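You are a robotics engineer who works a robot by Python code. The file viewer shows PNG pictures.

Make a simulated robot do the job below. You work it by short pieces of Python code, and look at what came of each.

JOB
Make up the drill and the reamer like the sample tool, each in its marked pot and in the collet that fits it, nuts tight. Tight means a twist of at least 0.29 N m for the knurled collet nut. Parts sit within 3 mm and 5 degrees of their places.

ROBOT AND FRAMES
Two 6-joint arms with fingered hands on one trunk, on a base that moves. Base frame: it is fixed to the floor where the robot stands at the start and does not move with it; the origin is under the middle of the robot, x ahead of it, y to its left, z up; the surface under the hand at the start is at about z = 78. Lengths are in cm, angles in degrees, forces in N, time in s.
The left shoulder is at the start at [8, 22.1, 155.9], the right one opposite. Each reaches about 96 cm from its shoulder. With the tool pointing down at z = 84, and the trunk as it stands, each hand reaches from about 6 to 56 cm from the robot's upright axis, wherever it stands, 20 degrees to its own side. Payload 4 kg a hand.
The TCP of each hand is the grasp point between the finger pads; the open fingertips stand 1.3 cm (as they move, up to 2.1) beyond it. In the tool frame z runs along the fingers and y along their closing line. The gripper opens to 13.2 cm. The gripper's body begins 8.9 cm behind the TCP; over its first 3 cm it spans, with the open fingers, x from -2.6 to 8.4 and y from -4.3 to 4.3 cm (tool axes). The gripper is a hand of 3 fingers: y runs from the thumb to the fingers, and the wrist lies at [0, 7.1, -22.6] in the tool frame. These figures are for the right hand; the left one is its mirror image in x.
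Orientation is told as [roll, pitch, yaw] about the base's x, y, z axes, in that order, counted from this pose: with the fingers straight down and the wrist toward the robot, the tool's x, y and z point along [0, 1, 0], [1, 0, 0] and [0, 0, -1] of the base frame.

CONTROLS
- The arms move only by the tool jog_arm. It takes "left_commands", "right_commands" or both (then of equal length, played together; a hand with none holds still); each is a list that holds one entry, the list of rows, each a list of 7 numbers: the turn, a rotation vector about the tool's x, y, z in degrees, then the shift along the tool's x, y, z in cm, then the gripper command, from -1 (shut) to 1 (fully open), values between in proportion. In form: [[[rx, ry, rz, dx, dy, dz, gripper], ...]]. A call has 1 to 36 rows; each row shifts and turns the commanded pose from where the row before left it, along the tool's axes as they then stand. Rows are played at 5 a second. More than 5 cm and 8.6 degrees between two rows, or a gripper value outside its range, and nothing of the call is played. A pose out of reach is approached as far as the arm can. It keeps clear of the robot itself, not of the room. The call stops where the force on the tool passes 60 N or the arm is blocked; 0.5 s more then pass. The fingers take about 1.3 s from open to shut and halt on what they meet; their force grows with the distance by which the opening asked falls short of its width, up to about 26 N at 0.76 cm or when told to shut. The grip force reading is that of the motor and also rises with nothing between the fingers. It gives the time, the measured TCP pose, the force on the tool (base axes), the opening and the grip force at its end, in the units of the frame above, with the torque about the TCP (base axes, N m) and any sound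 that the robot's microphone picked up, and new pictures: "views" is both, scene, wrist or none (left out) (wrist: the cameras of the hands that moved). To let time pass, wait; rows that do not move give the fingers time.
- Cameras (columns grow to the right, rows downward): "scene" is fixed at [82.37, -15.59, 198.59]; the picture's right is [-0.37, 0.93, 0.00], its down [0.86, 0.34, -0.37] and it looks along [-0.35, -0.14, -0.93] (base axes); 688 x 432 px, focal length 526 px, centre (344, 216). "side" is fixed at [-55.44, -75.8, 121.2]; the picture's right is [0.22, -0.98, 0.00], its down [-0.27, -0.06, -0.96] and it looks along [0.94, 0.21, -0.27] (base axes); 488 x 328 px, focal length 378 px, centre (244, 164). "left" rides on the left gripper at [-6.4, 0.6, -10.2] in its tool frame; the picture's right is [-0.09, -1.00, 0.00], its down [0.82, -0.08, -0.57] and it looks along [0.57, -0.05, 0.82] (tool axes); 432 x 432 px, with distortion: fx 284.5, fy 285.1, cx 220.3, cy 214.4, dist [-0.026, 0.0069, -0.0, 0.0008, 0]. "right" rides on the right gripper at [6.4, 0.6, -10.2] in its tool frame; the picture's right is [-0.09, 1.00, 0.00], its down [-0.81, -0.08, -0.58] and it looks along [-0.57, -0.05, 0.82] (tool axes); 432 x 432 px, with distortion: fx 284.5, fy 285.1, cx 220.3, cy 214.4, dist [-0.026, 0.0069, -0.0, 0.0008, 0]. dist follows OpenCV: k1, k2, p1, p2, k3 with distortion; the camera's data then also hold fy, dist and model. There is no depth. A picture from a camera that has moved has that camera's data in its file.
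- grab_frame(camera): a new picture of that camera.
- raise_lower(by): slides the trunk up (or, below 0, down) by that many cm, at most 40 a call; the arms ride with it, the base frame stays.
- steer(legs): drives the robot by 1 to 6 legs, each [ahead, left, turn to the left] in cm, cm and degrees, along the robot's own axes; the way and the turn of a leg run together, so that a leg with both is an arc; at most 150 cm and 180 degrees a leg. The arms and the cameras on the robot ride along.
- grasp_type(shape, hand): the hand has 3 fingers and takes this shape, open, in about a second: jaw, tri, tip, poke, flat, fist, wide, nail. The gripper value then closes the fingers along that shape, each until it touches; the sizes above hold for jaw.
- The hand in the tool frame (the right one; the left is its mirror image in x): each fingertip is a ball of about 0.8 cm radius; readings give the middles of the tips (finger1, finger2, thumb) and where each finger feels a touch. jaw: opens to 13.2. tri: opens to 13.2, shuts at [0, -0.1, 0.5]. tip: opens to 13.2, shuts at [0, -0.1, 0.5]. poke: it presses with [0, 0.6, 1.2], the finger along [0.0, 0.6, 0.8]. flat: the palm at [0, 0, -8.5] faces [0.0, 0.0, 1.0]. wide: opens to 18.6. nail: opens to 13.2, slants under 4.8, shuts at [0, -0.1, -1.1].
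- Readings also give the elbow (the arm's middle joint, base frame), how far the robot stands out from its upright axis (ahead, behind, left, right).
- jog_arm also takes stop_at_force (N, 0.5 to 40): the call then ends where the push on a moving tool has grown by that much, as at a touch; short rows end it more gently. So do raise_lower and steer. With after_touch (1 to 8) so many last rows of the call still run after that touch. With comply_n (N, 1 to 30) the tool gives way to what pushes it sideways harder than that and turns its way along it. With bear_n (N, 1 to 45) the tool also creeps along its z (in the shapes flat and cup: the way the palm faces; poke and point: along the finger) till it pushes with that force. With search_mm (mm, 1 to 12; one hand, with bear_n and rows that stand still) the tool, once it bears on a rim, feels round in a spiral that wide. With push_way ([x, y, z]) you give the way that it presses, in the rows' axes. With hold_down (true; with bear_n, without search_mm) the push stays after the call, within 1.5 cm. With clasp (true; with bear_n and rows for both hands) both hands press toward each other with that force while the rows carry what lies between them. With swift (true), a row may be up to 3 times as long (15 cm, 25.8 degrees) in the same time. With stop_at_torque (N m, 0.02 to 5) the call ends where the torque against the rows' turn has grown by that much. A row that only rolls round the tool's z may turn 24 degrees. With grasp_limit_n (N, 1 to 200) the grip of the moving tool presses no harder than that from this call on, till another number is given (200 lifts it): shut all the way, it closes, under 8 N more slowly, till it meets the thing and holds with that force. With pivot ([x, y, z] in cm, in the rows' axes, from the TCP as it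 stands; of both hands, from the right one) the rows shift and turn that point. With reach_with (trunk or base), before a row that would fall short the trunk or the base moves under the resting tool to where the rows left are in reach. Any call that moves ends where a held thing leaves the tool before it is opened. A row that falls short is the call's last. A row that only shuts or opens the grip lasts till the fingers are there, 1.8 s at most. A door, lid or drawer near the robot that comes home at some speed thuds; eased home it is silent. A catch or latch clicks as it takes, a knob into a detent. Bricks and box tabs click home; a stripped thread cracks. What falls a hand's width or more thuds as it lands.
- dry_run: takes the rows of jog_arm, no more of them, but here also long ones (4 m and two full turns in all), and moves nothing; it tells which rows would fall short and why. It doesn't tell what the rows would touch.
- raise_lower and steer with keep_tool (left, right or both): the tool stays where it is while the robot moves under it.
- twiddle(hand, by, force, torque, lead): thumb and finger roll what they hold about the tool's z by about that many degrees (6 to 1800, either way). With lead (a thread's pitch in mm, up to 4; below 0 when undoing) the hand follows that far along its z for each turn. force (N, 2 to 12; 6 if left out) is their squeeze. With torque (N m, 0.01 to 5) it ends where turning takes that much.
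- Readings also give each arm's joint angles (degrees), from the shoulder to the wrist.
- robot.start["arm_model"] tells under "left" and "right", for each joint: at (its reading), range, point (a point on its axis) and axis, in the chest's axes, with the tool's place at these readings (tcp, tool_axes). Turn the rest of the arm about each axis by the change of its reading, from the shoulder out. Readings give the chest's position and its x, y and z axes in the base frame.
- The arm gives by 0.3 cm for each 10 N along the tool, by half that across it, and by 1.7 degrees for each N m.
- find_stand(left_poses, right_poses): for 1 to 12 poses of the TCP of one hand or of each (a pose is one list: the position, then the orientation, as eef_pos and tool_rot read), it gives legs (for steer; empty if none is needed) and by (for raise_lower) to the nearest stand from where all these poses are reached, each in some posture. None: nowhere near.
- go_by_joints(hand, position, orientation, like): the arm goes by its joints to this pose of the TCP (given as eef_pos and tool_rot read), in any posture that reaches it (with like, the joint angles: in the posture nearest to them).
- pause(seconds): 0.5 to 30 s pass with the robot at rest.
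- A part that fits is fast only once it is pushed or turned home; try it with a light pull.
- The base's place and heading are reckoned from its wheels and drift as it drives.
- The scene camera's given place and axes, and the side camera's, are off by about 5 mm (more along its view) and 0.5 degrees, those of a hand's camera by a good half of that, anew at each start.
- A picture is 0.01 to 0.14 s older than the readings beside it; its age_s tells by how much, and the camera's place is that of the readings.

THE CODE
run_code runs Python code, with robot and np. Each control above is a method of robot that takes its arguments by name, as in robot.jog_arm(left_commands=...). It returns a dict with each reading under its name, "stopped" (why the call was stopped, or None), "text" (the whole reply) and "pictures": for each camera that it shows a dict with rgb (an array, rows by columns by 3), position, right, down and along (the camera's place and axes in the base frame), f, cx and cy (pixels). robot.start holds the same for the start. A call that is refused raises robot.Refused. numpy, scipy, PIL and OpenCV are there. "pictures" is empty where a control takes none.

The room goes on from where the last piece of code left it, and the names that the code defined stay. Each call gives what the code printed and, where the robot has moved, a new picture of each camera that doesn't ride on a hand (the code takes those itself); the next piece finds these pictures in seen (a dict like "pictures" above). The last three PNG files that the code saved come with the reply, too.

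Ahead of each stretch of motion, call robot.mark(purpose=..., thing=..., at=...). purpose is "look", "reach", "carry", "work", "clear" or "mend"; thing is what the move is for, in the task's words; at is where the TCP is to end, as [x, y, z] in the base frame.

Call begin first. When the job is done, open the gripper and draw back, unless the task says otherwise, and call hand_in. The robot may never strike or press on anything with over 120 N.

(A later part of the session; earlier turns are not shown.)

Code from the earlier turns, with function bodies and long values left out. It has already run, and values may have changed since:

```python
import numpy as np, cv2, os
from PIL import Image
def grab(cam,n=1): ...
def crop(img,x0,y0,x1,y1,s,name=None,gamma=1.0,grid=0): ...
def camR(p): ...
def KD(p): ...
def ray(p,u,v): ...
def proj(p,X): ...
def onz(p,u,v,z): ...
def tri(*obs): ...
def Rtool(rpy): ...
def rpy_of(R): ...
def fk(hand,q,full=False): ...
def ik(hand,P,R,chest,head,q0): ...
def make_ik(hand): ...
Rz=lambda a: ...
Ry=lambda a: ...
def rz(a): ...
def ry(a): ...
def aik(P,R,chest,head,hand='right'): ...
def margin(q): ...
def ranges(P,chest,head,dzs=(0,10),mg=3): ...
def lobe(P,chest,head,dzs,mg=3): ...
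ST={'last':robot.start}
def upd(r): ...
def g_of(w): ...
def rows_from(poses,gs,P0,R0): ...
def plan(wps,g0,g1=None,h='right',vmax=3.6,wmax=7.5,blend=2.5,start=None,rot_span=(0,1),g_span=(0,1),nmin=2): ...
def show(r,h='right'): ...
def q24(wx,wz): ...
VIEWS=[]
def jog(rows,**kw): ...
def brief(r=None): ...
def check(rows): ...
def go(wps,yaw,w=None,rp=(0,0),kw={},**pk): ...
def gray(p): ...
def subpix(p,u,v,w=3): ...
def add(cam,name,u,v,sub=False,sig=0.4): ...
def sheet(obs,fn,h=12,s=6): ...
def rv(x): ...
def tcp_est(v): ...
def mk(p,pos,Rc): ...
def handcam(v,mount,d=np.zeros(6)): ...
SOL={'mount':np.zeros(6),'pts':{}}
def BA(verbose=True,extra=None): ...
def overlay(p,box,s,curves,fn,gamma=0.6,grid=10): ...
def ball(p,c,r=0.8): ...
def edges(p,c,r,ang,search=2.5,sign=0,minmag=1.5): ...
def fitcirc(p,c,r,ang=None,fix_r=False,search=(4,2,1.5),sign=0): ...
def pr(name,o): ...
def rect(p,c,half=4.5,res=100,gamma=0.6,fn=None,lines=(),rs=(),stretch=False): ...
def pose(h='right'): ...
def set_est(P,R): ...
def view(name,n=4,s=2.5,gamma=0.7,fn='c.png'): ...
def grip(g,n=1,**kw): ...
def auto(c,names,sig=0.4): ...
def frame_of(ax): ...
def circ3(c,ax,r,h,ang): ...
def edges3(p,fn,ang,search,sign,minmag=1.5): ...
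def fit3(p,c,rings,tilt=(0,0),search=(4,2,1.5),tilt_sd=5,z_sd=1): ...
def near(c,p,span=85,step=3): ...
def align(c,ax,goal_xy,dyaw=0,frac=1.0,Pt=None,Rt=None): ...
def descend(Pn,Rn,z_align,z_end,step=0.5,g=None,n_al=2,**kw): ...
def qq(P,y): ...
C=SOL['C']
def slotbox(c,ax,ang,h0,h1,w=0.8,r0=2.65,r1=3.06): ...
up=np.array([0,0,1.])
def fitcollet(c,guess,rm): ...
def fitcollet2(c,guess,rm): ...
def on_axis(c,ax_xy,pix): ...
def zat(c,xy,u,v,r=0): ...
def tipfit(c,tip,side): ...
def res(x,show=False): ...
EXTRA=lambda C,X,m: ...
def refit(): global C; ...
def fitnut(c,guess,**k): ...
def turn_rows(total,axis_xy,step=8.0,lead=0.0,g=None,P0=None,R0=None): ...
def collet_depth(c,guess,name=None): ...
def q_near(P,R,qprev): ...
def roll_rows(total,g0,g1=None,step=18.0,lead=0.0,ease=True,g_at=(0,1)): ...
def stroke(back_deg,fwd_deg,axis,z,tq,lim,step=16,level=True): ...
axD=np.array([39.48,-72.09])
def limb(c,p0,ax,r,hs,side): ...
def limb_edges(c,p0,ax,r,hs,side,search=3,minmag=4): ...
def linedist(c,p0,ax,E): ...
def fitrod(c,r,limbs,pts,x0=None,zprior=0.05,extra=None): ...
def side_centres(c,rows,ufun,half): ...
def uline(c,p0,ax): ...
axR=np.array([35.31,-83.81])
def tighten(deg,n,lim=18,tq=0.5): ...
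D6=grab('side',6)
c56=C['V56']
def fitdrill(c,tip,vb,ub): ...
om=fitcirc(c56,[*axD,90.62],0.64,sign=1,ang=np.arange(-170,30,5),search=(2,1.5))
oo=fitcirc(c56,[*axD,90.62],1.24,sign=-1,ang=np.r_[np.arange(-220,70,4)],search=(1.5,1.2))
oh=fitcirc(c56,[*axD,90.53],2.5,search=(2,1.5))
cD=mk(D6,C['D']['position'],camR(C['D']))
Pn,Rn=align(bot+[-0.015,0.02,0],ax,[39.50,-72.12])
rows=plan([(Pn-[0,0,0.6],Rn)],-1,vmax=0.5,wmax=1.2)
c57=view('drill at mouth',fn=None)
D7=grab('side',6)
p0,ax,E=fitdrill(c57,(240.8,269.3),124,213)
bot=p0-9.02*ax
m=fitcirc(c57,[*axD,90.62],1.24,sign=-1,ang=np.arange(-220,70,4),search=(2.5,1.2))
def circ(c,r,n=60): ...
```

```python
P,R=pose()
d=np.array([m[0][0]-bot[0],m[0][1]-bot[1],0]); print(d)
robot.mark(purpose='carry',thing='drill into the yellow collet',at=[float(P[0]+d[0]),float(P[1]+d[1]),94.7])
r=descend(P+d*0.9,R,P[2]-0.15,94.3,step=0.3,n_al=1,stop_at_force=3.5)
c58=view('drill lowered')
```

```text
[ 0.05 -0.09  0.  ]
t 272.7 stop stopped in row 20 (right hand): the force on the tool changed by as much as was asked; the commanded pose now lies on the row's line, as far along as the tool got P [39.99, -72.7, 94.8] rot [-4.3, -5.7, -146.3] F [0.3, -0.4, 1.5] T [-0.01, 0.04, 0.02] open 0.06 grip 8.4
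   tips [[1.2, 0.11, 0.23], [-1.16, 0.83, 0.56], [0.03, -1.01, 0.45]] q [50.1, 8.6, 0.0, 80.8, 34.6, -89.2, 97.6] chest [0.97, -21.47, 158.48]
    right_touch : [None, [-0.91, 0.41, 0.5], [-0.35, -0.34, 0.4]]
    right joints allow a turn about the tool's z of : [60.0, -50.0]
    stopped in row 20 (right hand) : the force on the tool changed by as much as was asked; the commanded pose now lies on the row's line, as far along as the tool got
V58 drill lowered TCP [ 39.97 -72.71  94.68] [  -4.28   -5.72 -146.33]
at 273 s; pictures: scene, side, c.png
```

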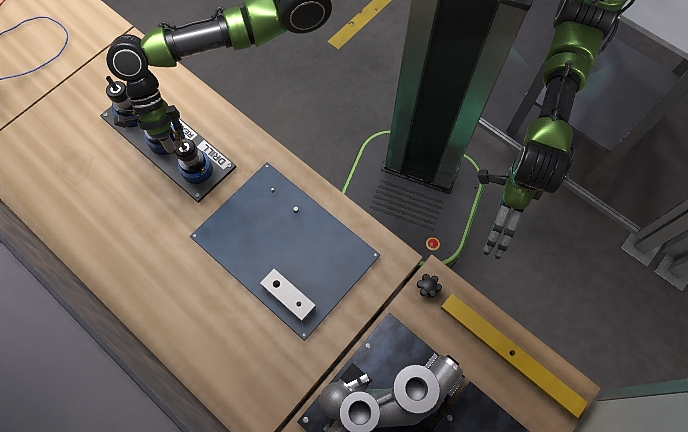

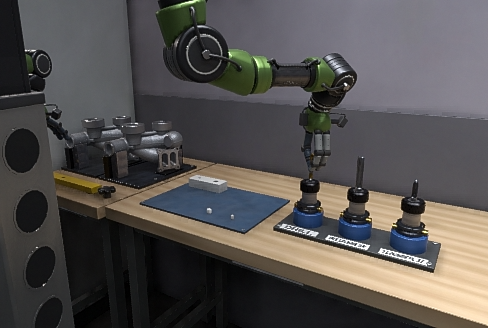

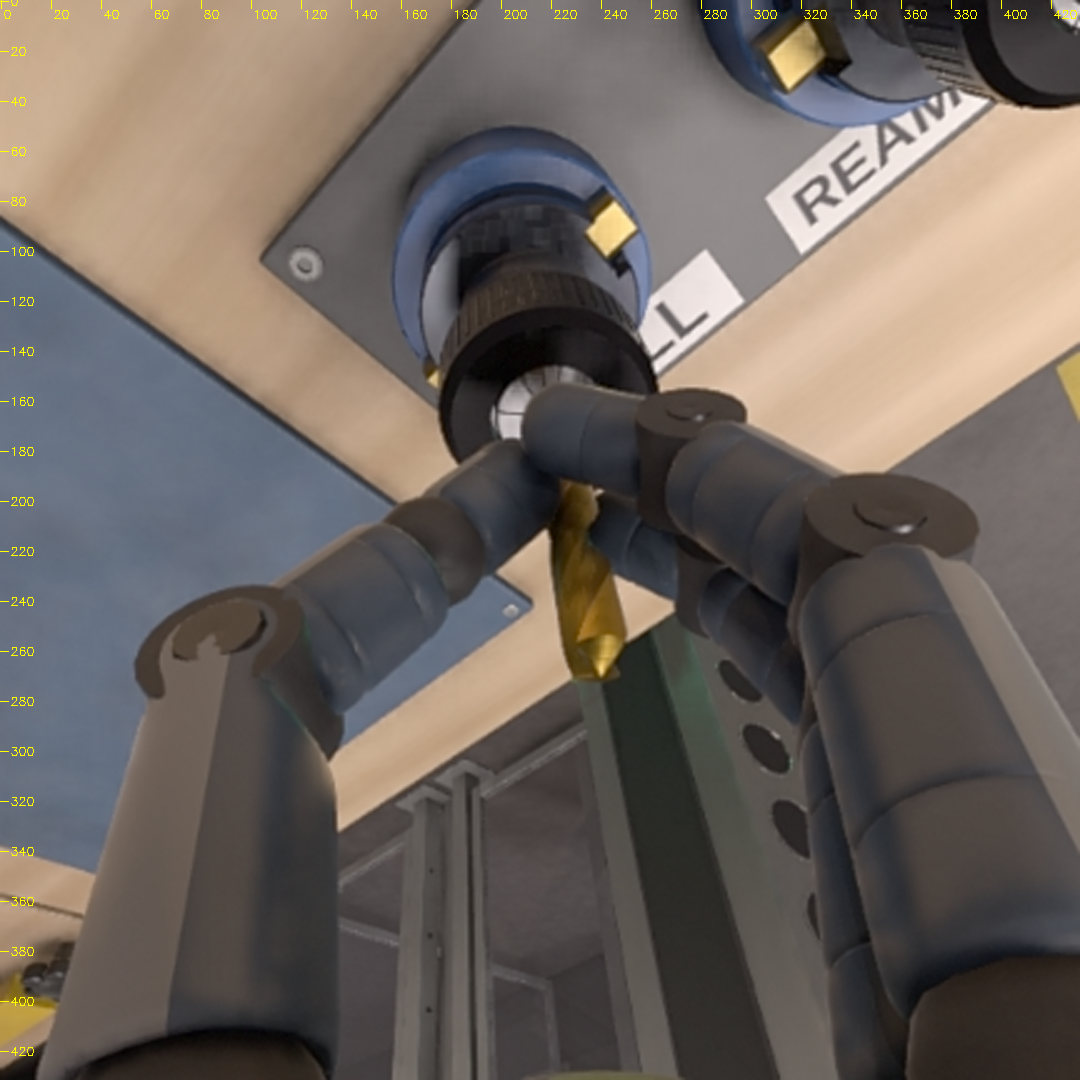

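```python
P,R=pose(); print(P,rpy_of(R),axD)
go_=g_of(6.6)
poses=[(P,R),
       (np.array([(P[0]+axD[0])/2,(P[1]+axD[1])/2,P[2]-0.1]),Rtool([-2.1,-2.8,-144])),
       (np.array([axD[0],axD[1],P[2]-0.5]),Rtool([0,0,-141]))]
gs=[g_of(4.0),g_of(5.8),go_]
zs=np.linspace(P[2]-0.5,89.85,7)[1:]
for i,z in enumerate(zs):
    poses.append((np.array([axD[0],axD[1],z]),Rtool([0,0,-141+6*(i+1)]))); gs.append(go_)
rows=rows_from(poses,gs,P,R)
rows[0]=[0,0,0,0,0,0,gs[0]]
print(np.round(rows,2)); print(check(rows))
back=roll_rows(-(120+105),go_,step=20); print(check(rows+back))
```

```text
[ 39.97 -72.71  94.68] [  -4.28   -5.72 -146.33] [ 39.48 -72.09]
[[ 0.    0.    0.    0.    0.    0.   -0.39]
 [ 2.79  2.35 -2.49 -0.38  0.02  0.13 -0.12]
 [ 2.74  2.17 -3.05 -0.38 -0.01  0.41  0.  ]
 [ 0.    0.   -6.    0.    0.    0.72  0.  ]
 [ 0.    0.   -6.    0.    0.    0.72  0.  ]
 [ 0.    0.   -6.    0.    0.    0.72  0.  ]
 [ 0.    0.   -6.    0.    0.    0.72  0.  ]
 [ 0.    0.   -6.    0.    0.    0.72  0.  ]
 [ 0.    0.   -6.    0.    0.    0.72  0.  ]]
True
True
at 273 s; pictures: scene, side
```

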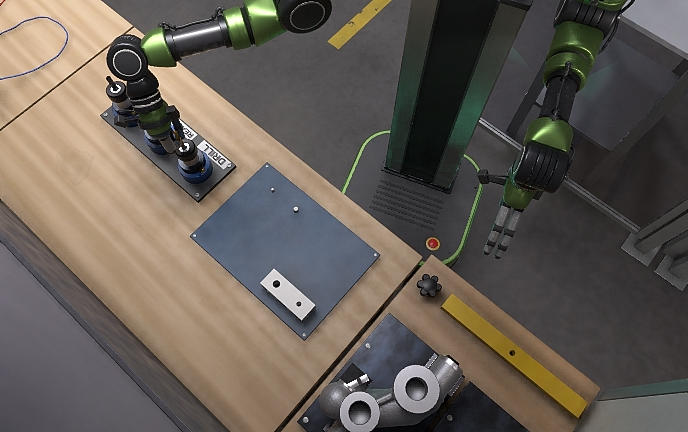

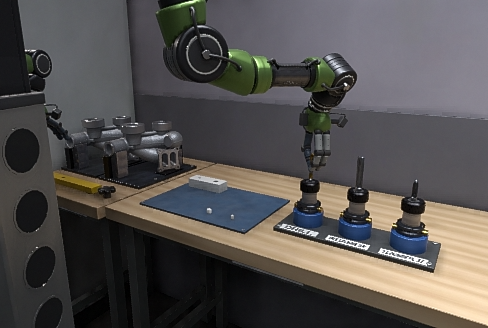

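```python
robot.mark(purpose='reach',thing="drill's knurled collet nut",at=[float(axD[0]),float(axD[1]),89.85])
r=jog(rows,stop_at_force=6); brief(r)
c59=view('around the drill nut')
```

```text
t 276.6 stop None P [39.36, -72.19, 89.72] rot [-0.1, 0.2, -105.4] F [-0.2, 0.5, 0.7] T [0.0, -0.05, -0.02] open 6.5 grip 0.0
   tips [[1.21, 3.98, 0.51], [-1.17, 4.08, 0.5], [0.03, -4.12, 0.44]] q [51.2, 14.3, 0.0, 64.1, 32.3, -102.5, 54.4] chest [0.99, -21.49, 158.48]
    right joints allow a turn about the tool's z of : [110.0, -230.0]
V59 around the drill nut TCP [ 39.41 -72.13  89.69] [  -0.06    0.19 -105.32]
at 277 s; pictures: scene, side, c.png
```

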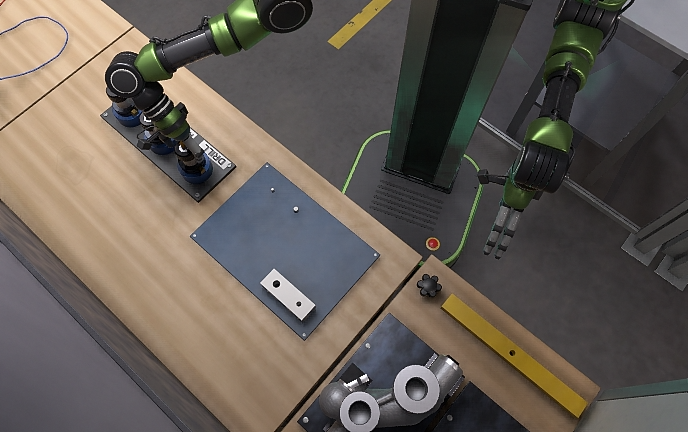

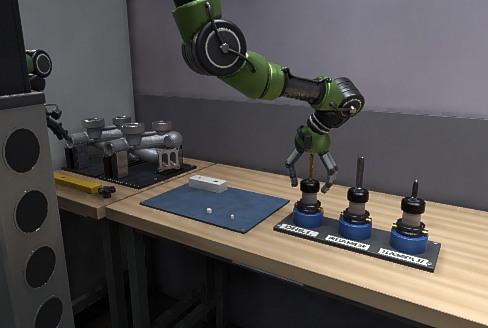

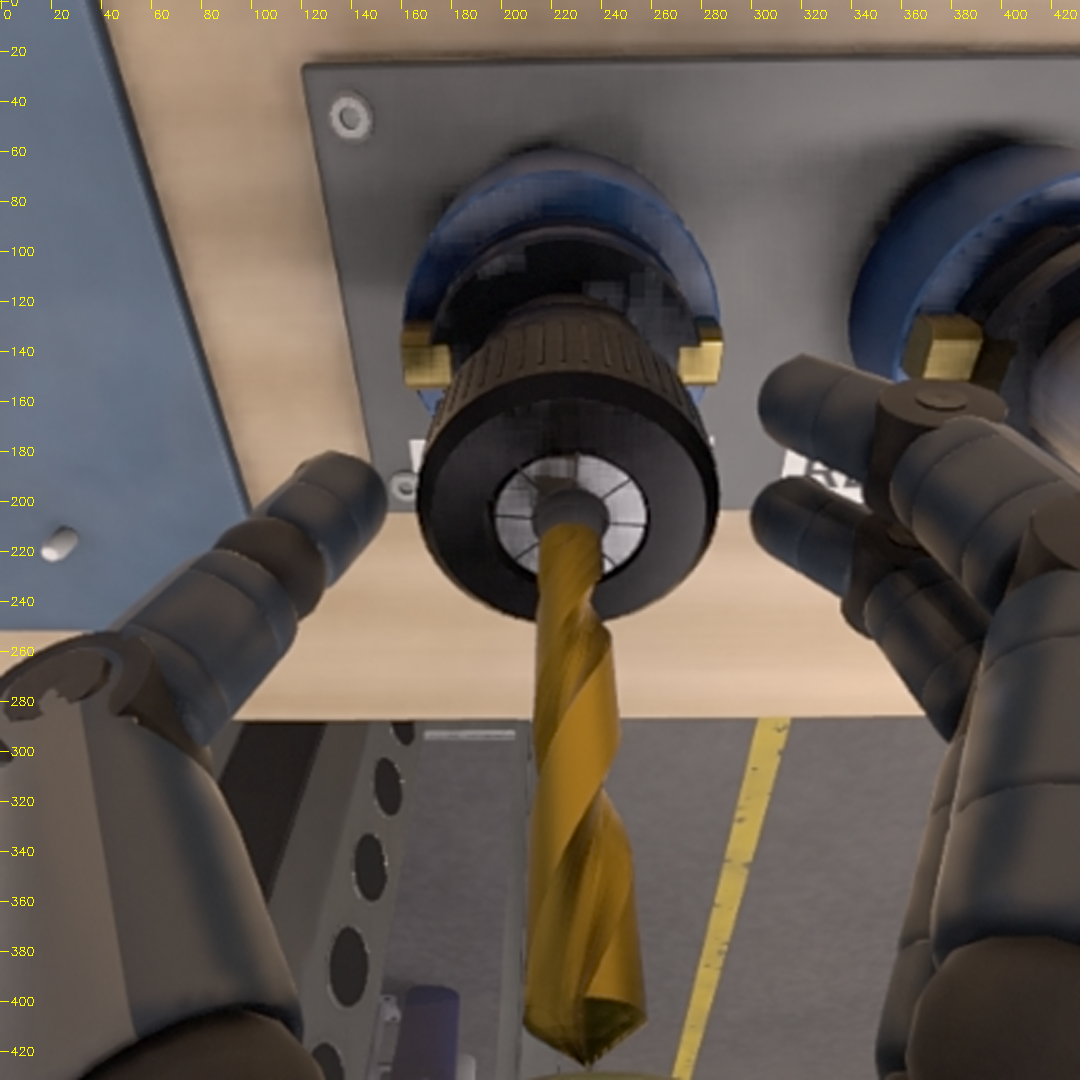

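```python
P,R=pose(); y=rpy_of(R)[2]
rows=rows_from([(np.array([axD[0],axD[1],89.8]),Rtool([0,0,y+6]))],[go_],P,R)
rows+=roll_rows(-(120-(y+6)),go_,step=20)
print(np.round(rows,2)); assert check(rows)
r=jog(rows+[[0,0,0,0,0,0,-1]]*2,grasp_limit_n=13); brief(r)
c60=view('drill nut gripped')
```

```text
[[ -0.19   0.05  -6.     0.06  -0.06  -0.11   0.  ]
 [  0.     0.    -9.97   0.     0.    -0.     0.  ]
 [  0.     0.   -19.94   0.     0.    -0.     0.  ]
 [  0.     0.   -19.94   0.     0.    -0.     0.  ]
 [  0.     0.   -19.94   0.     0.    -0.     0.  ]
 [  0.     0.   -19.94   0.     0.    -0.     0.  ]
 [  0.     0.   -19.94   0.     0.    -0.     0.  ]
 [  0.     0.   -19.94   0.     0.    -0.     0.  ]
 [  0.     0.   -19.94   0.     0.    -0.     0.  ]
 [  0.     0.   -19.94   0.     0.    -0.     0.  ]
 [  0.     0.   -19.94   0.     0.    -0.     0.  ]
 [  0.     0.   -19.94   0.     0.    -0.     0.  ]
 [  0.     0.    -9.97   0.     0.    -0.     0.  ]]
t 281.2 stop None P [39.52, -72.13, 89.86] rot [0.1, 0.4, 120.2] F [0.1, -2.0, 0.5] T [0.01, -0.03, 0.05] open 4.29 grip 13.2
   tips [[1.15, 2.89, 0.51], [-1.21, 2.83, 0.51], [-0.05, -3.1, 0.39]] q [39.6, -3.2, 0.0, 85.5, -18.5, -45.2, -151.0] chest [0.97, -21.45, 158.48]
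    right_mean force : [-0.02, -0.25, 0.35]
    right_touch : [[0.87, 2.39, 0.52], [-0.99, 2.21, 0.53], [0.09, -2.51, 0.48]]
    right joints allow a turn about the tool's z of : [330.0, -10.0]
V60 drill nut gripped TCP [ 39.55 -72.03  89.89] [  0.13   0.39 120.14]
at 281 s; pictures: scene, side, c.png
```

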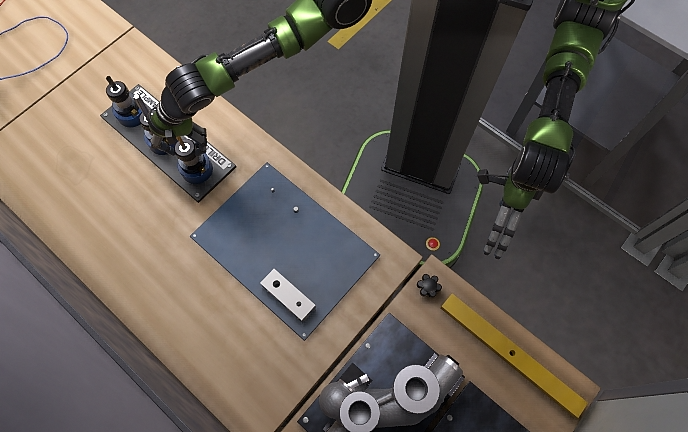

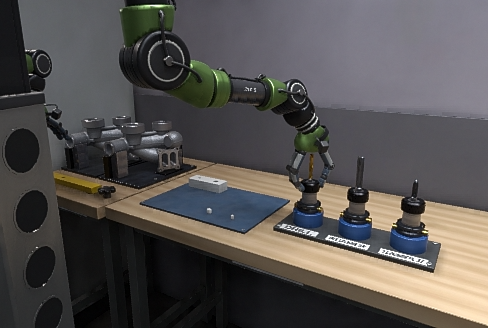

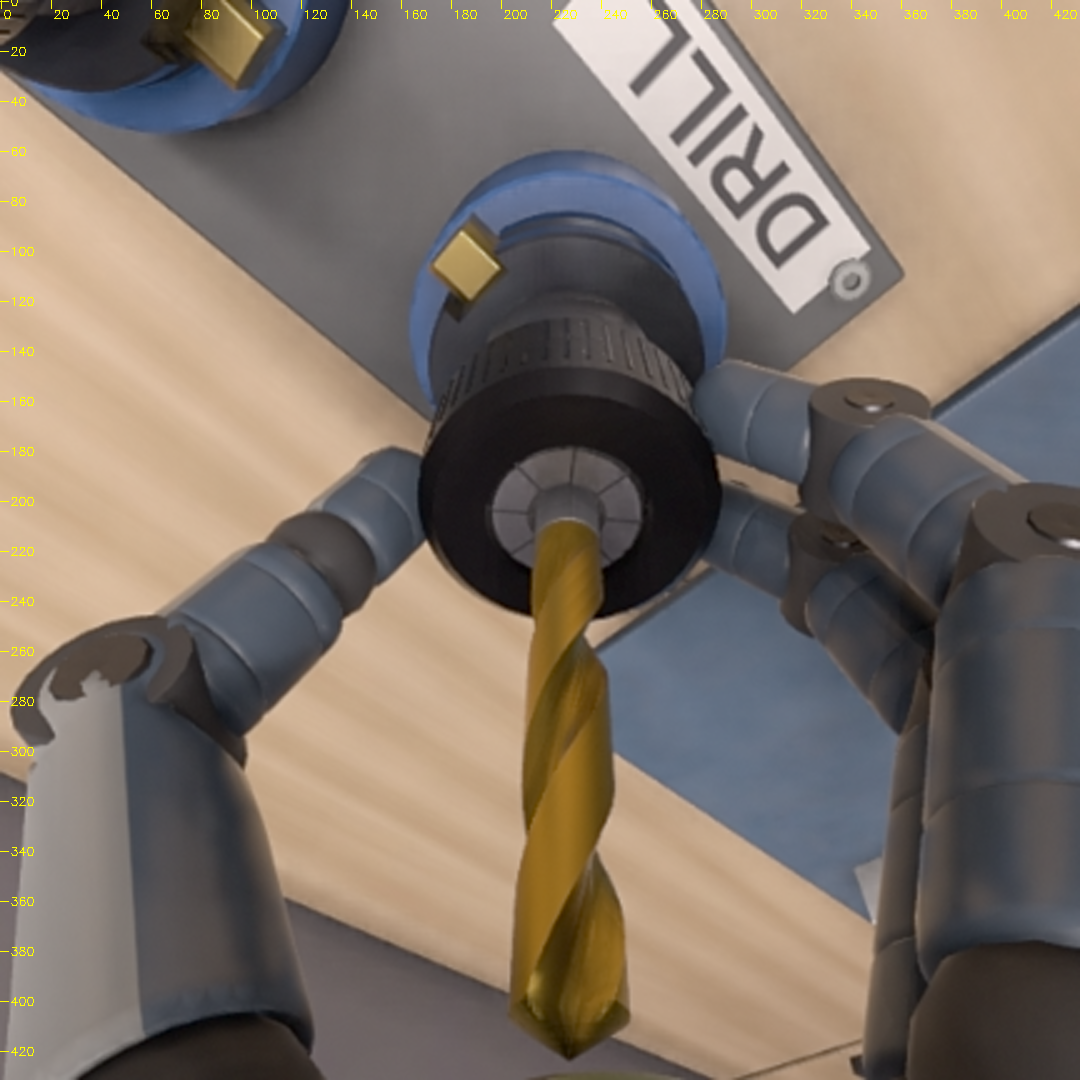

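```python
robot.mark(purpose='work',thing="tighten the drill's collet nut",at=[float(axD[0]),float(axD[1]),89.8])
steps=[6]+[12]*13+[8]*2+[6]*20
print(len(steps),sum(steps))
rows=[[0,0,s,0,0,0,-1] for s in steps]; assert check(rows)
y0=ST['last']['right_tool_rot'][2]
r=jog(rows,stop_at_torque=0.17); brief(r); print('turned',(y0-r['right_tool_rot'][2])%360)
```

```text
36 298
t 285.2 stop stopped in row 17 (right hand): the torque grew by the amount asked; the commanded pose is now the measured one P [39.45, -72.1, 89.76] rot [-0.3, 0.1, -55.2] F [-3.6, -1.0, 0.4] T [-0.02, 0.02, -0.07] open 4.3 grip 13.2
   tips [[1.15, 2.89, 0.51], [-1.21, 2.83, 0.51], [-0.05, -3.1, 0.39]] q [44.8, 20.5, 0.0, 55.1, 7.1, -115.0, 11.0] chest [0.96, -21.48, 158.48]
    right_touch : [[0.9, 2.39, 0.48], [-0.97, 2.31, 0.48], [0.14, -2.4, 0.41]]
    right joints allow a turn about the tool's z of : [160.0, -180.0]
    stopped in row 17 (right hand) : the torque grew by the amount asked; the commanded pose is now the measured one
turned 175.4
at 285 s; pictures: scene, side
```

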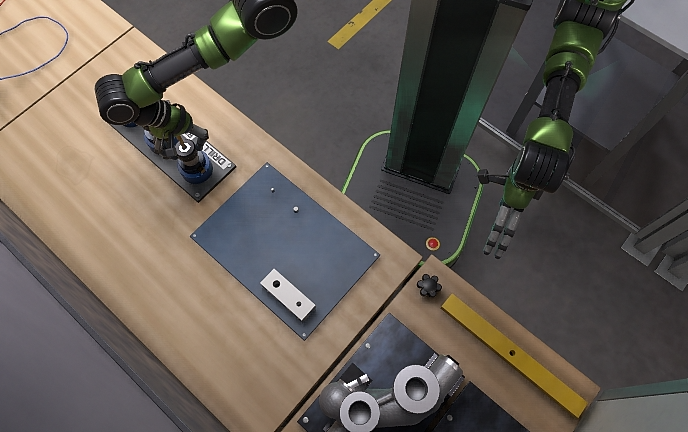

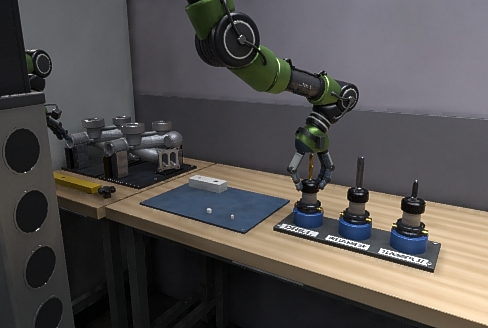

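```python
print(r['text'])
c61=view('drill nut after first stroke')
```

```text
clock: 285.2
left_eef_pos: [33.96, 1.04, 96.11]
left_tool_rot: [0.1, -21.5, -0.1]
left_force: [0.0, 0.7, -0.7]
left_ft_torque: [0.0, 0.0, 0.02]
left_opening: 13.21
left_grip_force: 0.0
left_shape: jaw
left_fingertips: [[-1.17, 7.4, 0.52], [1.18, 7.37, 0.52], [0.01, -7.57, 0.47]]
left_joint angles: [0.2, -22.7, 0.0, 114.6, -0.1, -110.4, -0.2]
left_elbow: [-2.25, 0.8, 122.08]
right_eef_pos: [39.45, -72.1, 89.76]
right_tool_rot: [-0.3, 0.1, -55.2]
right_force: [-3.6, -1.0, 0.4]
right_ft_torque: [-0.02, 0.02, -0.07]
right_opening: 4.3
right_grip_force: 13.2
right_shape: tip
right_fingertips: [[1.15, 2.89, 0.51], [-1.21, 2.83, 0.51], [-0.05, -3.1, 0.39]]
right_touch: [[0.9, 2.39, 0.48], [-0.97, 2.31, 0.48], [0.14, -2.4, 0.41]]
right_joint angles: [44.8, 20.5, 0.0, 55.1, 7.1, -115.0, 11.0]
right_elbow: [20.29, -55.2, 124.61]
right joints allow a turn about the tool's z of: [160.0, -180.0]
trunk travel left (down, up): [-83.7, 0.3]
robot x, y, heading: [0.71, -20.85, -0.1]
stands out: [49.3, 29.0, 29.1, 63.3]
chest position: [0.96, -21.48, 158.48]
chest axes: [[1.0, -0.0001, -0.0011], [0.0001, 1.0, 0.0009], [0.0011, -0.0009, 1.0]]
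stopped in row 17 (right hand): the torque grew by the amount asked; the commanded pose is now the measured one
V61 drill nut after first stroke TCP [ 39.46 -72.02  89.74] [ -0.23   0.06 -55.14]
at 285 s; pictures: c.png
```

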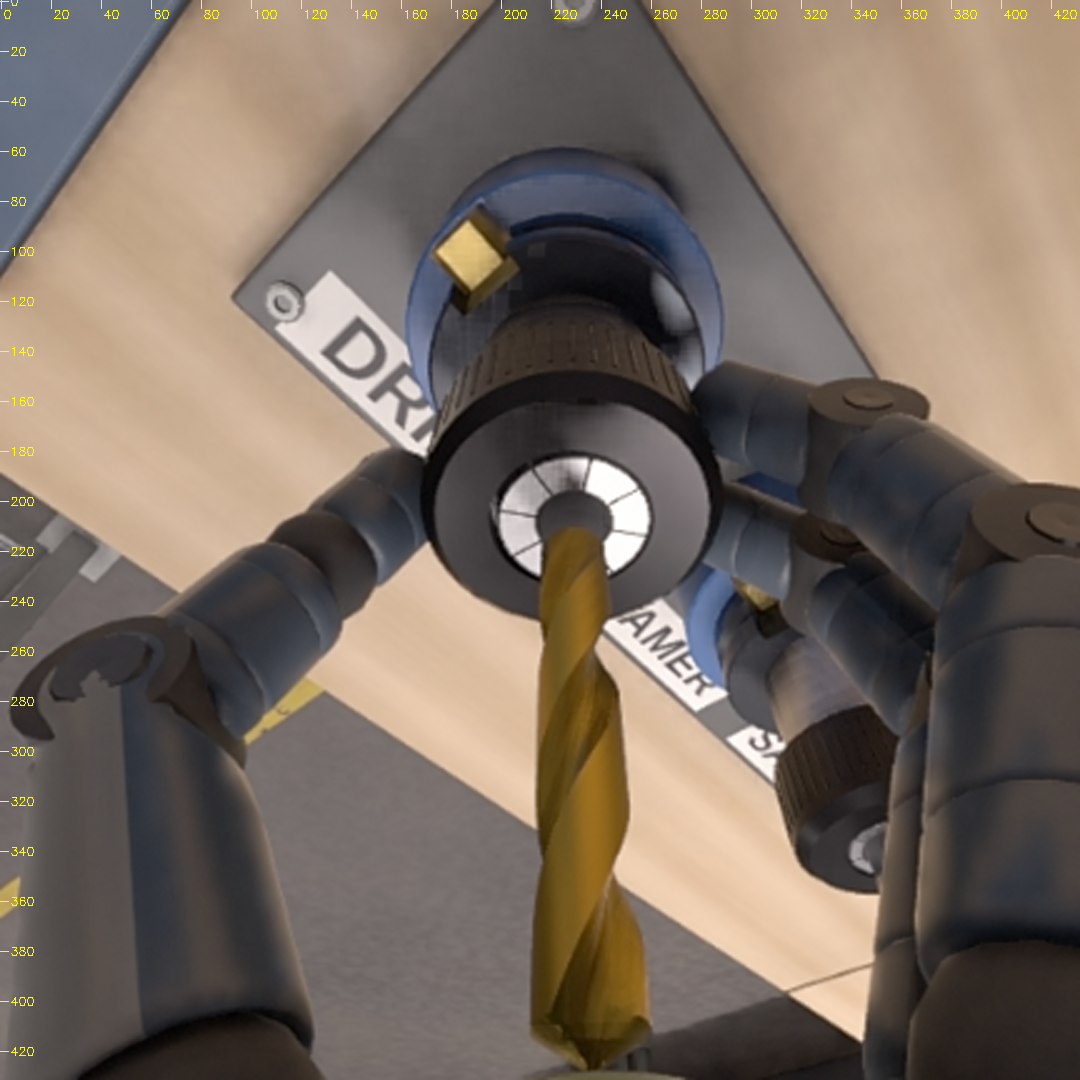

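```python
steps=[4]+[6]*19
rows=[[0,0,s,0,0,0,-1] for s in steps]; assert check(rows)
y0=ST['last']['right_tool_rot'][2]
r=jog(rows,stop_at_torque=0.18); brief(r); print('turned',(y0-r['right_tool_rot'][2])%360)
```

```text
t 286.1 stop stopped in row 3 (right hand): the torque grew by the amount asked; the commanded pose is now the measured one P [39.43, -72.11, 89.76] rot [-0.4, 0.2, -59.5] F [-0.3, 0.3, 0.3] T [0.0, 0.01, -0.11] open 4.32 grip 13.2
   tips [[1.15, 2.89, 0.51], [-1.21, 2.83, 0.51], [-0.05, -3.1, 0.39]] q [45.5, 20.2, 0.0, 55.4, 9.6, -114.6, 15.0] chest [0.99, -21.47, 158.48]
    right_touch : [[0.89, 2.39, 0.47], [-0.92, 2.25, 0.47], [0.12, -2.4, 0.37]]
    right joints allow a turn about the tool's z of : [160.0, -190.0]
    stopped in row 3 (right hand) : the torque grew by the amount asked; the commanded pose is now the measured one
turned 4.299999999999997
at 286 s; pictures: scene, side
```

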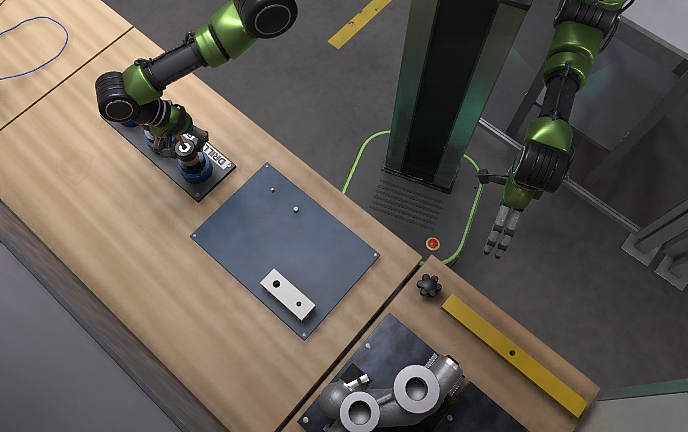

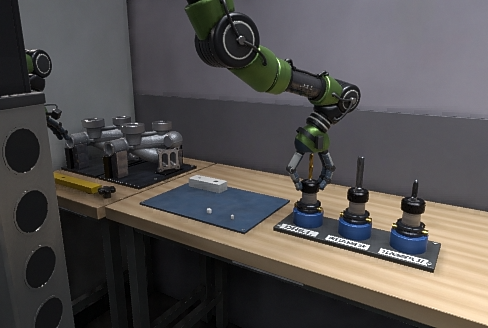

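```python
r=tighten(8,3,lim=18,tq=0.65)
```

```text
yaw -66.3 T [-0.04, -0.04, 0.39] F [-0.2, -0.4, 0.2] grip 17.9 P [39.42, -72.1, 89.76] None []
at 287 s; pictures: scene, side
```

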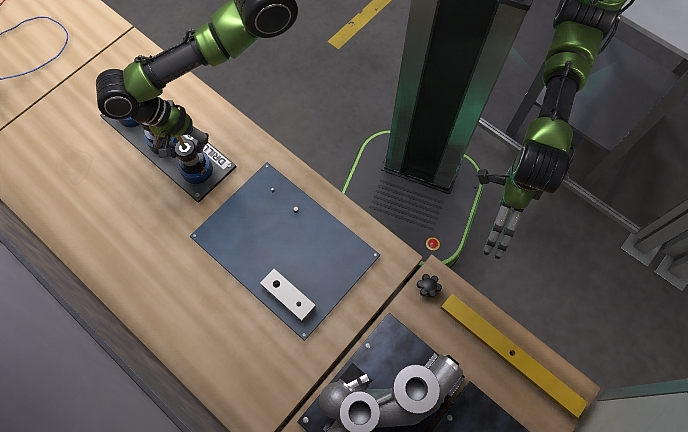

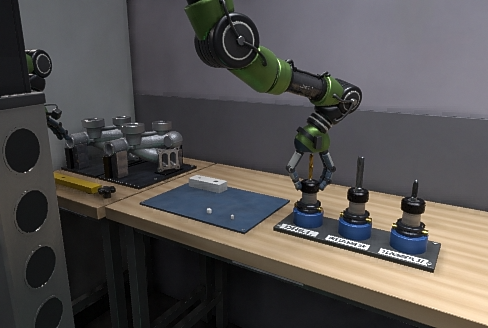

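```python
c62=view('drill nut at 0.39')
for i,p in enumerate(VIEWS): print(i,p['name'],np.round(p['P'],2),np.round(rpy_of(p['R']),1))
```

```text
V62 drill nut at 0.39 TCP [ 39.47 -72.02  89.72] [ -0.41   0.21 -66.3 ]
0 after drive [ 22.27 -83.91  94.01] [0.3 0.  0. ]
1 over pots [ 33.49 -70.77  95.55] [-0.   0.2 54.8]
2 over holder A [ 40.57 -52.48  94.55] [  0.   0. 115.]
3 at holder A [ 41.22 -51.52  86.47] [  0.1  -0.1 115. ]
4 holder A gripped [ 41.23 -51.57  86.42] [  0.1  -0.1 115.1]
5 holder A over pot [ 35.35 -83.84  92.67] [-0.4 -0.1 44.3]
6 holder A lowered [ 35.25 -83.91  87.31] [ 0.2 -0.9 46.4]
7 holder A released [ 35.2  -83.92  87.33] [ 0.3 -0.8 46.2]
8 over holder B [ 49.56 -35.24  92.31] [-0.2 -0.1 71.8]
9 holder B gripped [ 49.47 -35.34  86.41] [-0.2 -0.3 71.3]
10 holder B over pot [ 39.71 -72.36  92.66] [  0.7   0.2 124.9]
11 holder B lowered [ 39.54 -72.36  88.39] [ -0.7  -0.8 120.5]
12 holder B seated [ 39.46 -72.37  87.28] [ -0.7  -0.8 120.5]
13 holder B released [ 39.37 -72.29  87.47] [ -0.7  -0.9 120.6]
14 over red collet [ 48.9  -57.82  86.22] [-0.1  0.2 82. ]
15 red collet gripped [ 48.67 -57.94  82.21] [-0.1  0.1 82.1]
16 red collet over holder [ 35.12 -84.07  93.74] [ 0.  -0.1 75.8]
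17 red collet lowered [ 35.27 -84.04  90.86] [-1.1 -1.2 75.8]
18 red collet released [ 35.26 -83.91  90.98] [-1.1 -1.  75.8]
19 at yellow collet [ 53.73 -60.11  82.42] [-0.1  0.  79.8]
20 yellow collet gripped [ 53.57 -60.36  82.29] [-0.2  0.  79.8]
21 yellow collet over holder [ 39.48 -72.24  93.88] [ 0.1 -0.1 80.3]
22 yellow collet released [ 39.37 -72.25  90.91] [-0.7 -0.1 80.3]
23 over nut 2 [ 54.4  -52.45  84.99] [ -0.1   0.  108.1]
24 nut 2 gripped [ 54.42 -52.76  80.57] [ -0.1  -0.1 108.1]
25 nut 2 over holder [ 35.43 -84.08  93.2 ] [  0.2   0.  108.1]
26 nut 2 on thread [ 35.25 -84.1   90.39] [ -1.2  -0.2 108.3]
27 nut 2 started [ 35.14 -83.77  90.32] [-1.4  0.   8.1]
28 nut 2 run 1 [ 35.24 -83.79  90.08] [   0.5    0.3 -171.9]
29 nut 2 run 2 [ 35.36 -83.84  89.92] [  0.4   0.1 152. ]
30 nut 2 run 3 [ 35.26 -83.84  89.8 ] [ -0.4   0.3 171.9]
31 over nut 1 [ 46.83 -44.33  83.1 ] [  -0.3    0.1 -102.1]
32 nut 1 gripped [ 46.76 -44.45  80.57] [   0.1   -0.3 -102. ]
33 nut 1 over holder [ 39.62 -72.09  93.13] [  0.2   0.1 -98.1]
34 nut 1 on thread [ 39.68 -72.04  90.52] [  0.1  -0.7 -98. ]
35 nut 1 started [ 39.34 -72.4   90.46] [  0.4  -0.4 156. ]
36 nut 1 run 1 [ 39.45 -72.04  89.64] [ -0.2  -0.3 156.2]
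37 nut 1 run 2 [ 39.59 -72.21  89.7 ] [  0.2   0.2 156.2]
38 nut 1 run 3 [ 39.43 -72.15  89.48] [ -0.5   0.  156.1]
39 nut 1 run 4 [ 39.52 -72.07  89.66] [ -0.4   0.1 155.9]
40 over reamer [ 60.32 -40.21  94.48] [   0.2   -0.2 -144.8]
41 around reamer [ 59.96 -40.37  88.02] [  -0.3   -0.1 -144.9]
42 reamer gripped [ 59.96 -40.37  88.  ] [  -0.3   -0.1 -144.8]
43 reamer over collet [ 35.3  -83.74 100.84] [   0.     0.1 -148.1]
44 reamer at mouth [ 35.54 -83.56 100.03] [  -0.7   -3.1 -148.2]
45 reamer lowered [ 35.54 -83.54  94.75] [  -0.9   -3.2 -148.1]
46 reamer released [ 35.42 -83.42  94.68] [  -0.9   -3.2 -148.1]
47 at reamer nut [ 35.37 -83.93  90.59] [ -0.3   0.2 104. ]
48 reamer nut snug [ 35.44 -83.84  90.46] [   0.     0.1 -155.6]
49 reamer nut t1 [ 35.47 -83.84  90.45] [   0.    0. -161.]
50 reamer nut t2 [ 35.46 -83.85  90.46] [  -0.1    0.  -170.9]
51 reamer nut t3 [ 35.48 -83.87  90.46] [ -0.3   0.3 176.4]
52 reamer done [ 35.39 -83.82  90.46] [ -0.2   0.  175.3]
53 over drill [ 62.48 -34.51  93.53] [  -1.3   -3.3 -145.3]
54 around drill [ 62.5  -34.43  87.87] [  -2.    -3.2 -144.7]
55 drill gripped [ 62.47 -34.43  87.84] [  -2.    -3.2 -144.6]
56 drill over collet [ 39.81 -72.79 100.7 ] [  -2.1   -3.1 -146.6]
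57 drill at mouth [ 39.94 -72.64 100.17] [  -4.5   -5.5 -146.5]
58 drill lowered [ 39.99 -72.7   94.8 ] [  -4.3   -5.7 -146.3]
59 around the drill nut [ 39.36 -72.19  89.72] [  -0.1    0.2 -105.4]
60 drill nut gripped [ 39.52 -72.13  89.86] [  0.1   0.4 120.2]
61 drill nut after first stroke [ 39.45 -72.1   89.76] [ -0.3   0.1 -55.2]
62 drill nut at 0.39 [ 39.42 -72.1   89.76] [ -0.4   0.2 -66.3]
at 287 s; pictures: c.png
```

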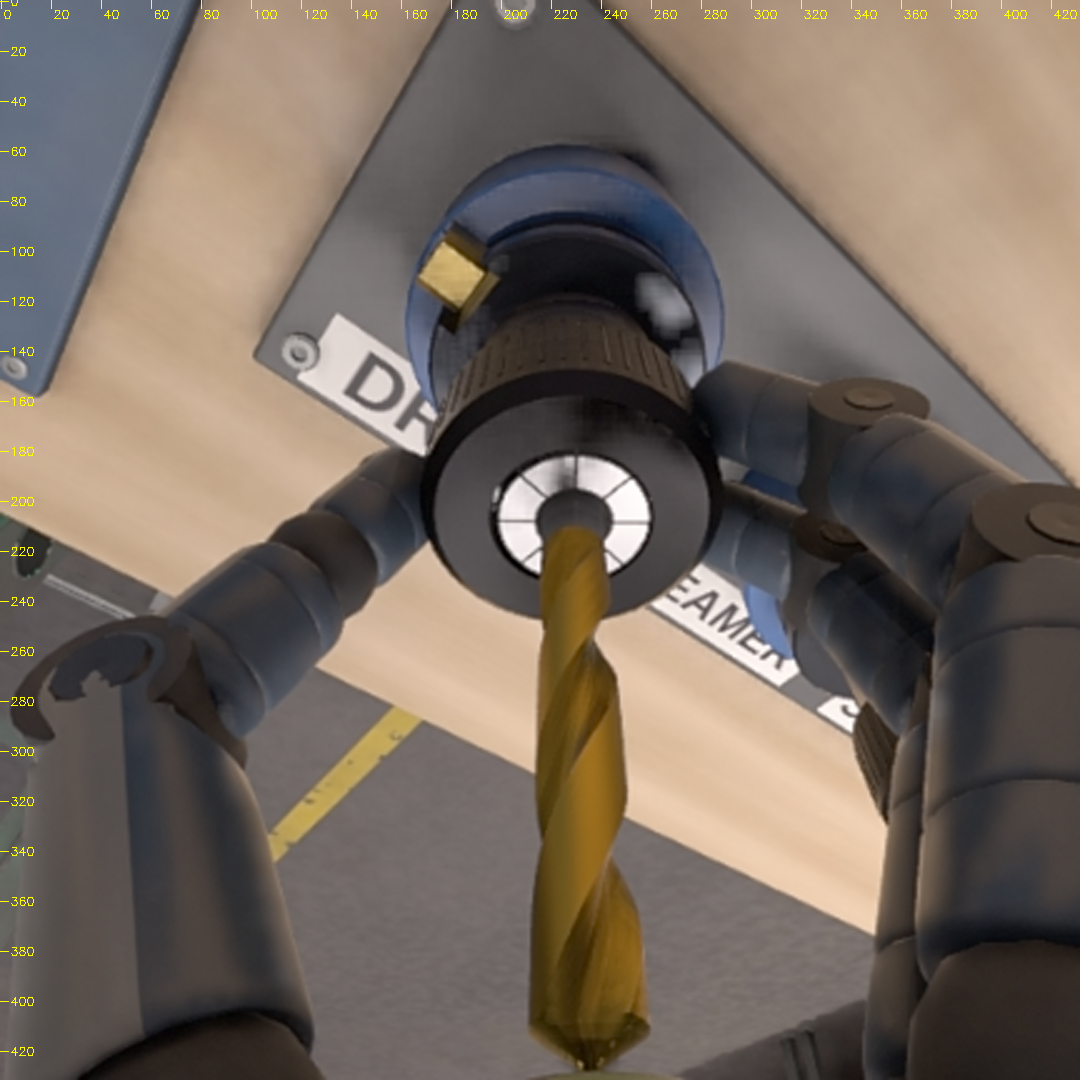

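```python
ims=[]
for i,ax_ in ((47,axR),(48,axR),(51,axR),(52,axR),(59,axD),(60,axD),(61,axD),(62,axD)):
    c=handcam(VIEWS[i],SOL['mount'])
    try:
        N,b=collet_depth(c,np.array([ax_[0],ax_[1],90.72]),VIEWS[i]['name'])
    except Exception as e: print(i,'fail',e)
    ims.append(crop(VIEWS[i]['rgbf'],160,120,300,260,2.6,None,0.6))
Image.fromarray(np.vstack([np.hstack(ims[:4]),np.hstack(ims[4:])])).save('c.png')
D8=grab('side',6)
crop(D8['rgbf'],280,140,440,260,7,'d.png',0.6,10)
```

```text
fit3 c [ 35.23 -83.71  90.9 ] tilt deg [0.01 0.  ] mad px 0.32 [40, 19, 10, 28]
47 fail only integer scalar arrays can be converted to a scalar index
   fit3 c [ 35.33 -83.81  90.76] tilt deg [-0.    0.01] mad px 0.24 [39, 25, 15, 21]
48 fail only integer scalar arrays can be converted to a scalar index
   fit3 c [ 35.3  -83.92  90.78] tilt deg [0.   0.01] mad px 0.19 [38, 27, 9, 27]
51 fail only integer scalar arrays can be converted to a scalar index
   fit3 c [ 35.29 -83.88  90.81] tilt deg [-0.   0.8] mad px 0.18 [41, 27, 13, 23]
52 fail only integer scalar arrays can be converted to a scalar index
   fit3 c [ 39.47 -72.14  90.68] tilt deg [-0.  0.] mad px 0.18 [38, 19, 20, 9]
59 fail only integer scalar arrays can be converted to a scalar index
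   fit3 c [ 39.46 -72.06  90.77] tilt deg [0.01 0.  ] mad px 0.21 [40, 22, 20, 23]
60 fail only integer scalar arrays can be converted to a scalar index
   fit3 c [ 39.76 -71.86  91.4 ] tilt deg [0. 0.] mad px 0.54 [37, 18, 9, 27]
61 fail only integer scalar arrays can be converted to a scalar index
   fit3 c [ 39.78 -71.97  91.28] tilt deg [ 0. -0.] mad px 0.48 [32, 18, 3, 27]
62 fail only integer scalar arrays can be converted to a scalar index
at 287 s; pictures: c.png, d.png
```

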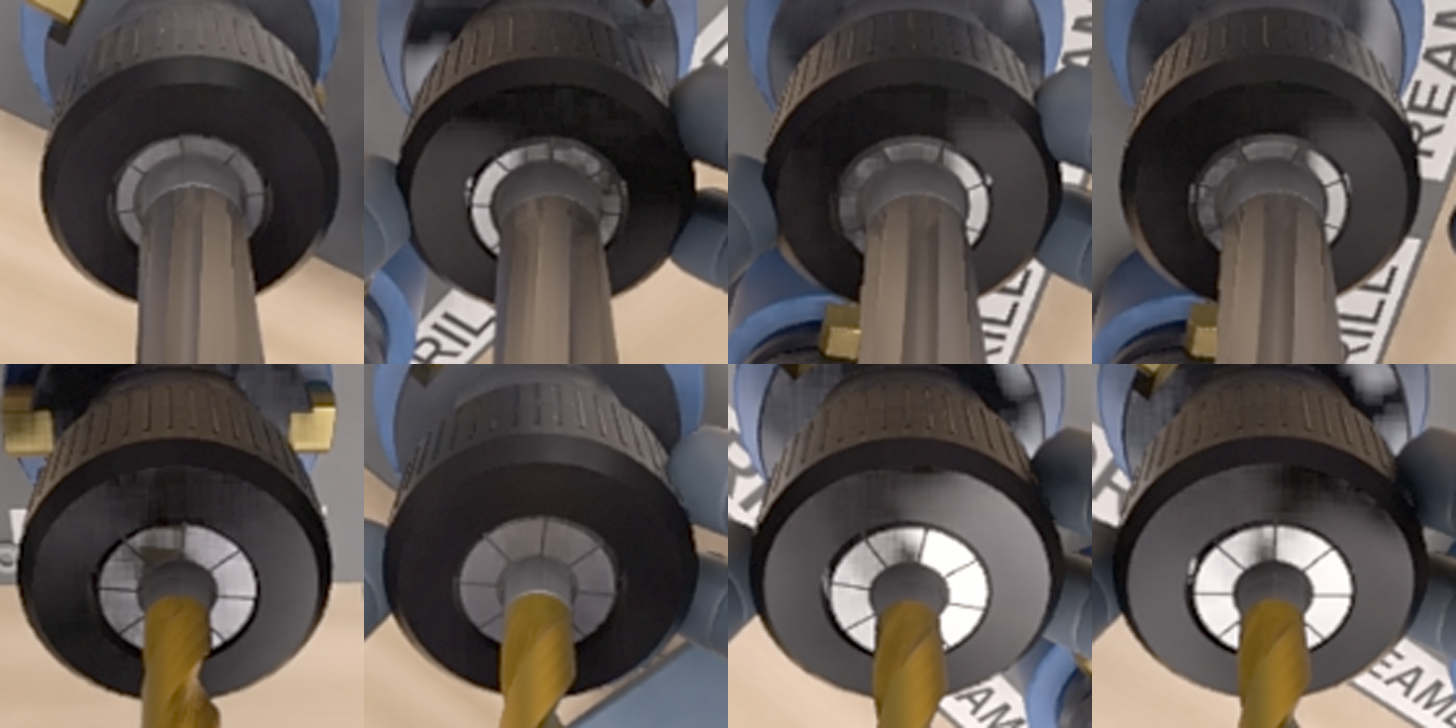

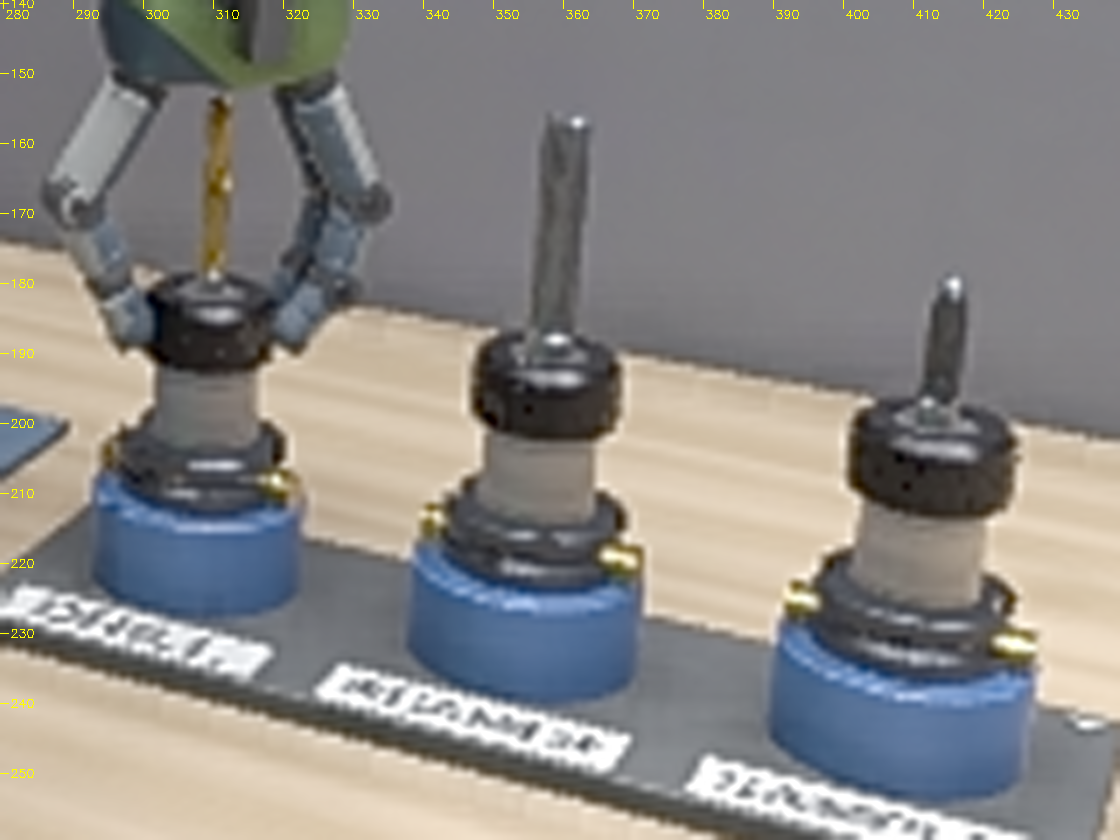

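```python
r=tighten(6,3,lim=20,tq=0.5)
c63=view('drill nut final',fn=None)
ims=[crop(VIEWS[i]['rgbf'],160,110,300,260,5,None,0.55) for i in (62,63)]
Image.fromarray(np.hstack(ims)).save('c.png')
```

```text
yaw -72.4 T [-0.01, 0.03, 0.43] F [-2.9, -0.7, -0.2] grip 19.7 P [39.42, -72.1, 89.75] None []
V63 drill nut final TCP [ 39.49 -72.03  89.79] [ -0.14  -0.09 -72.41]
at 289 s; pictures: scene, side, c.png
```

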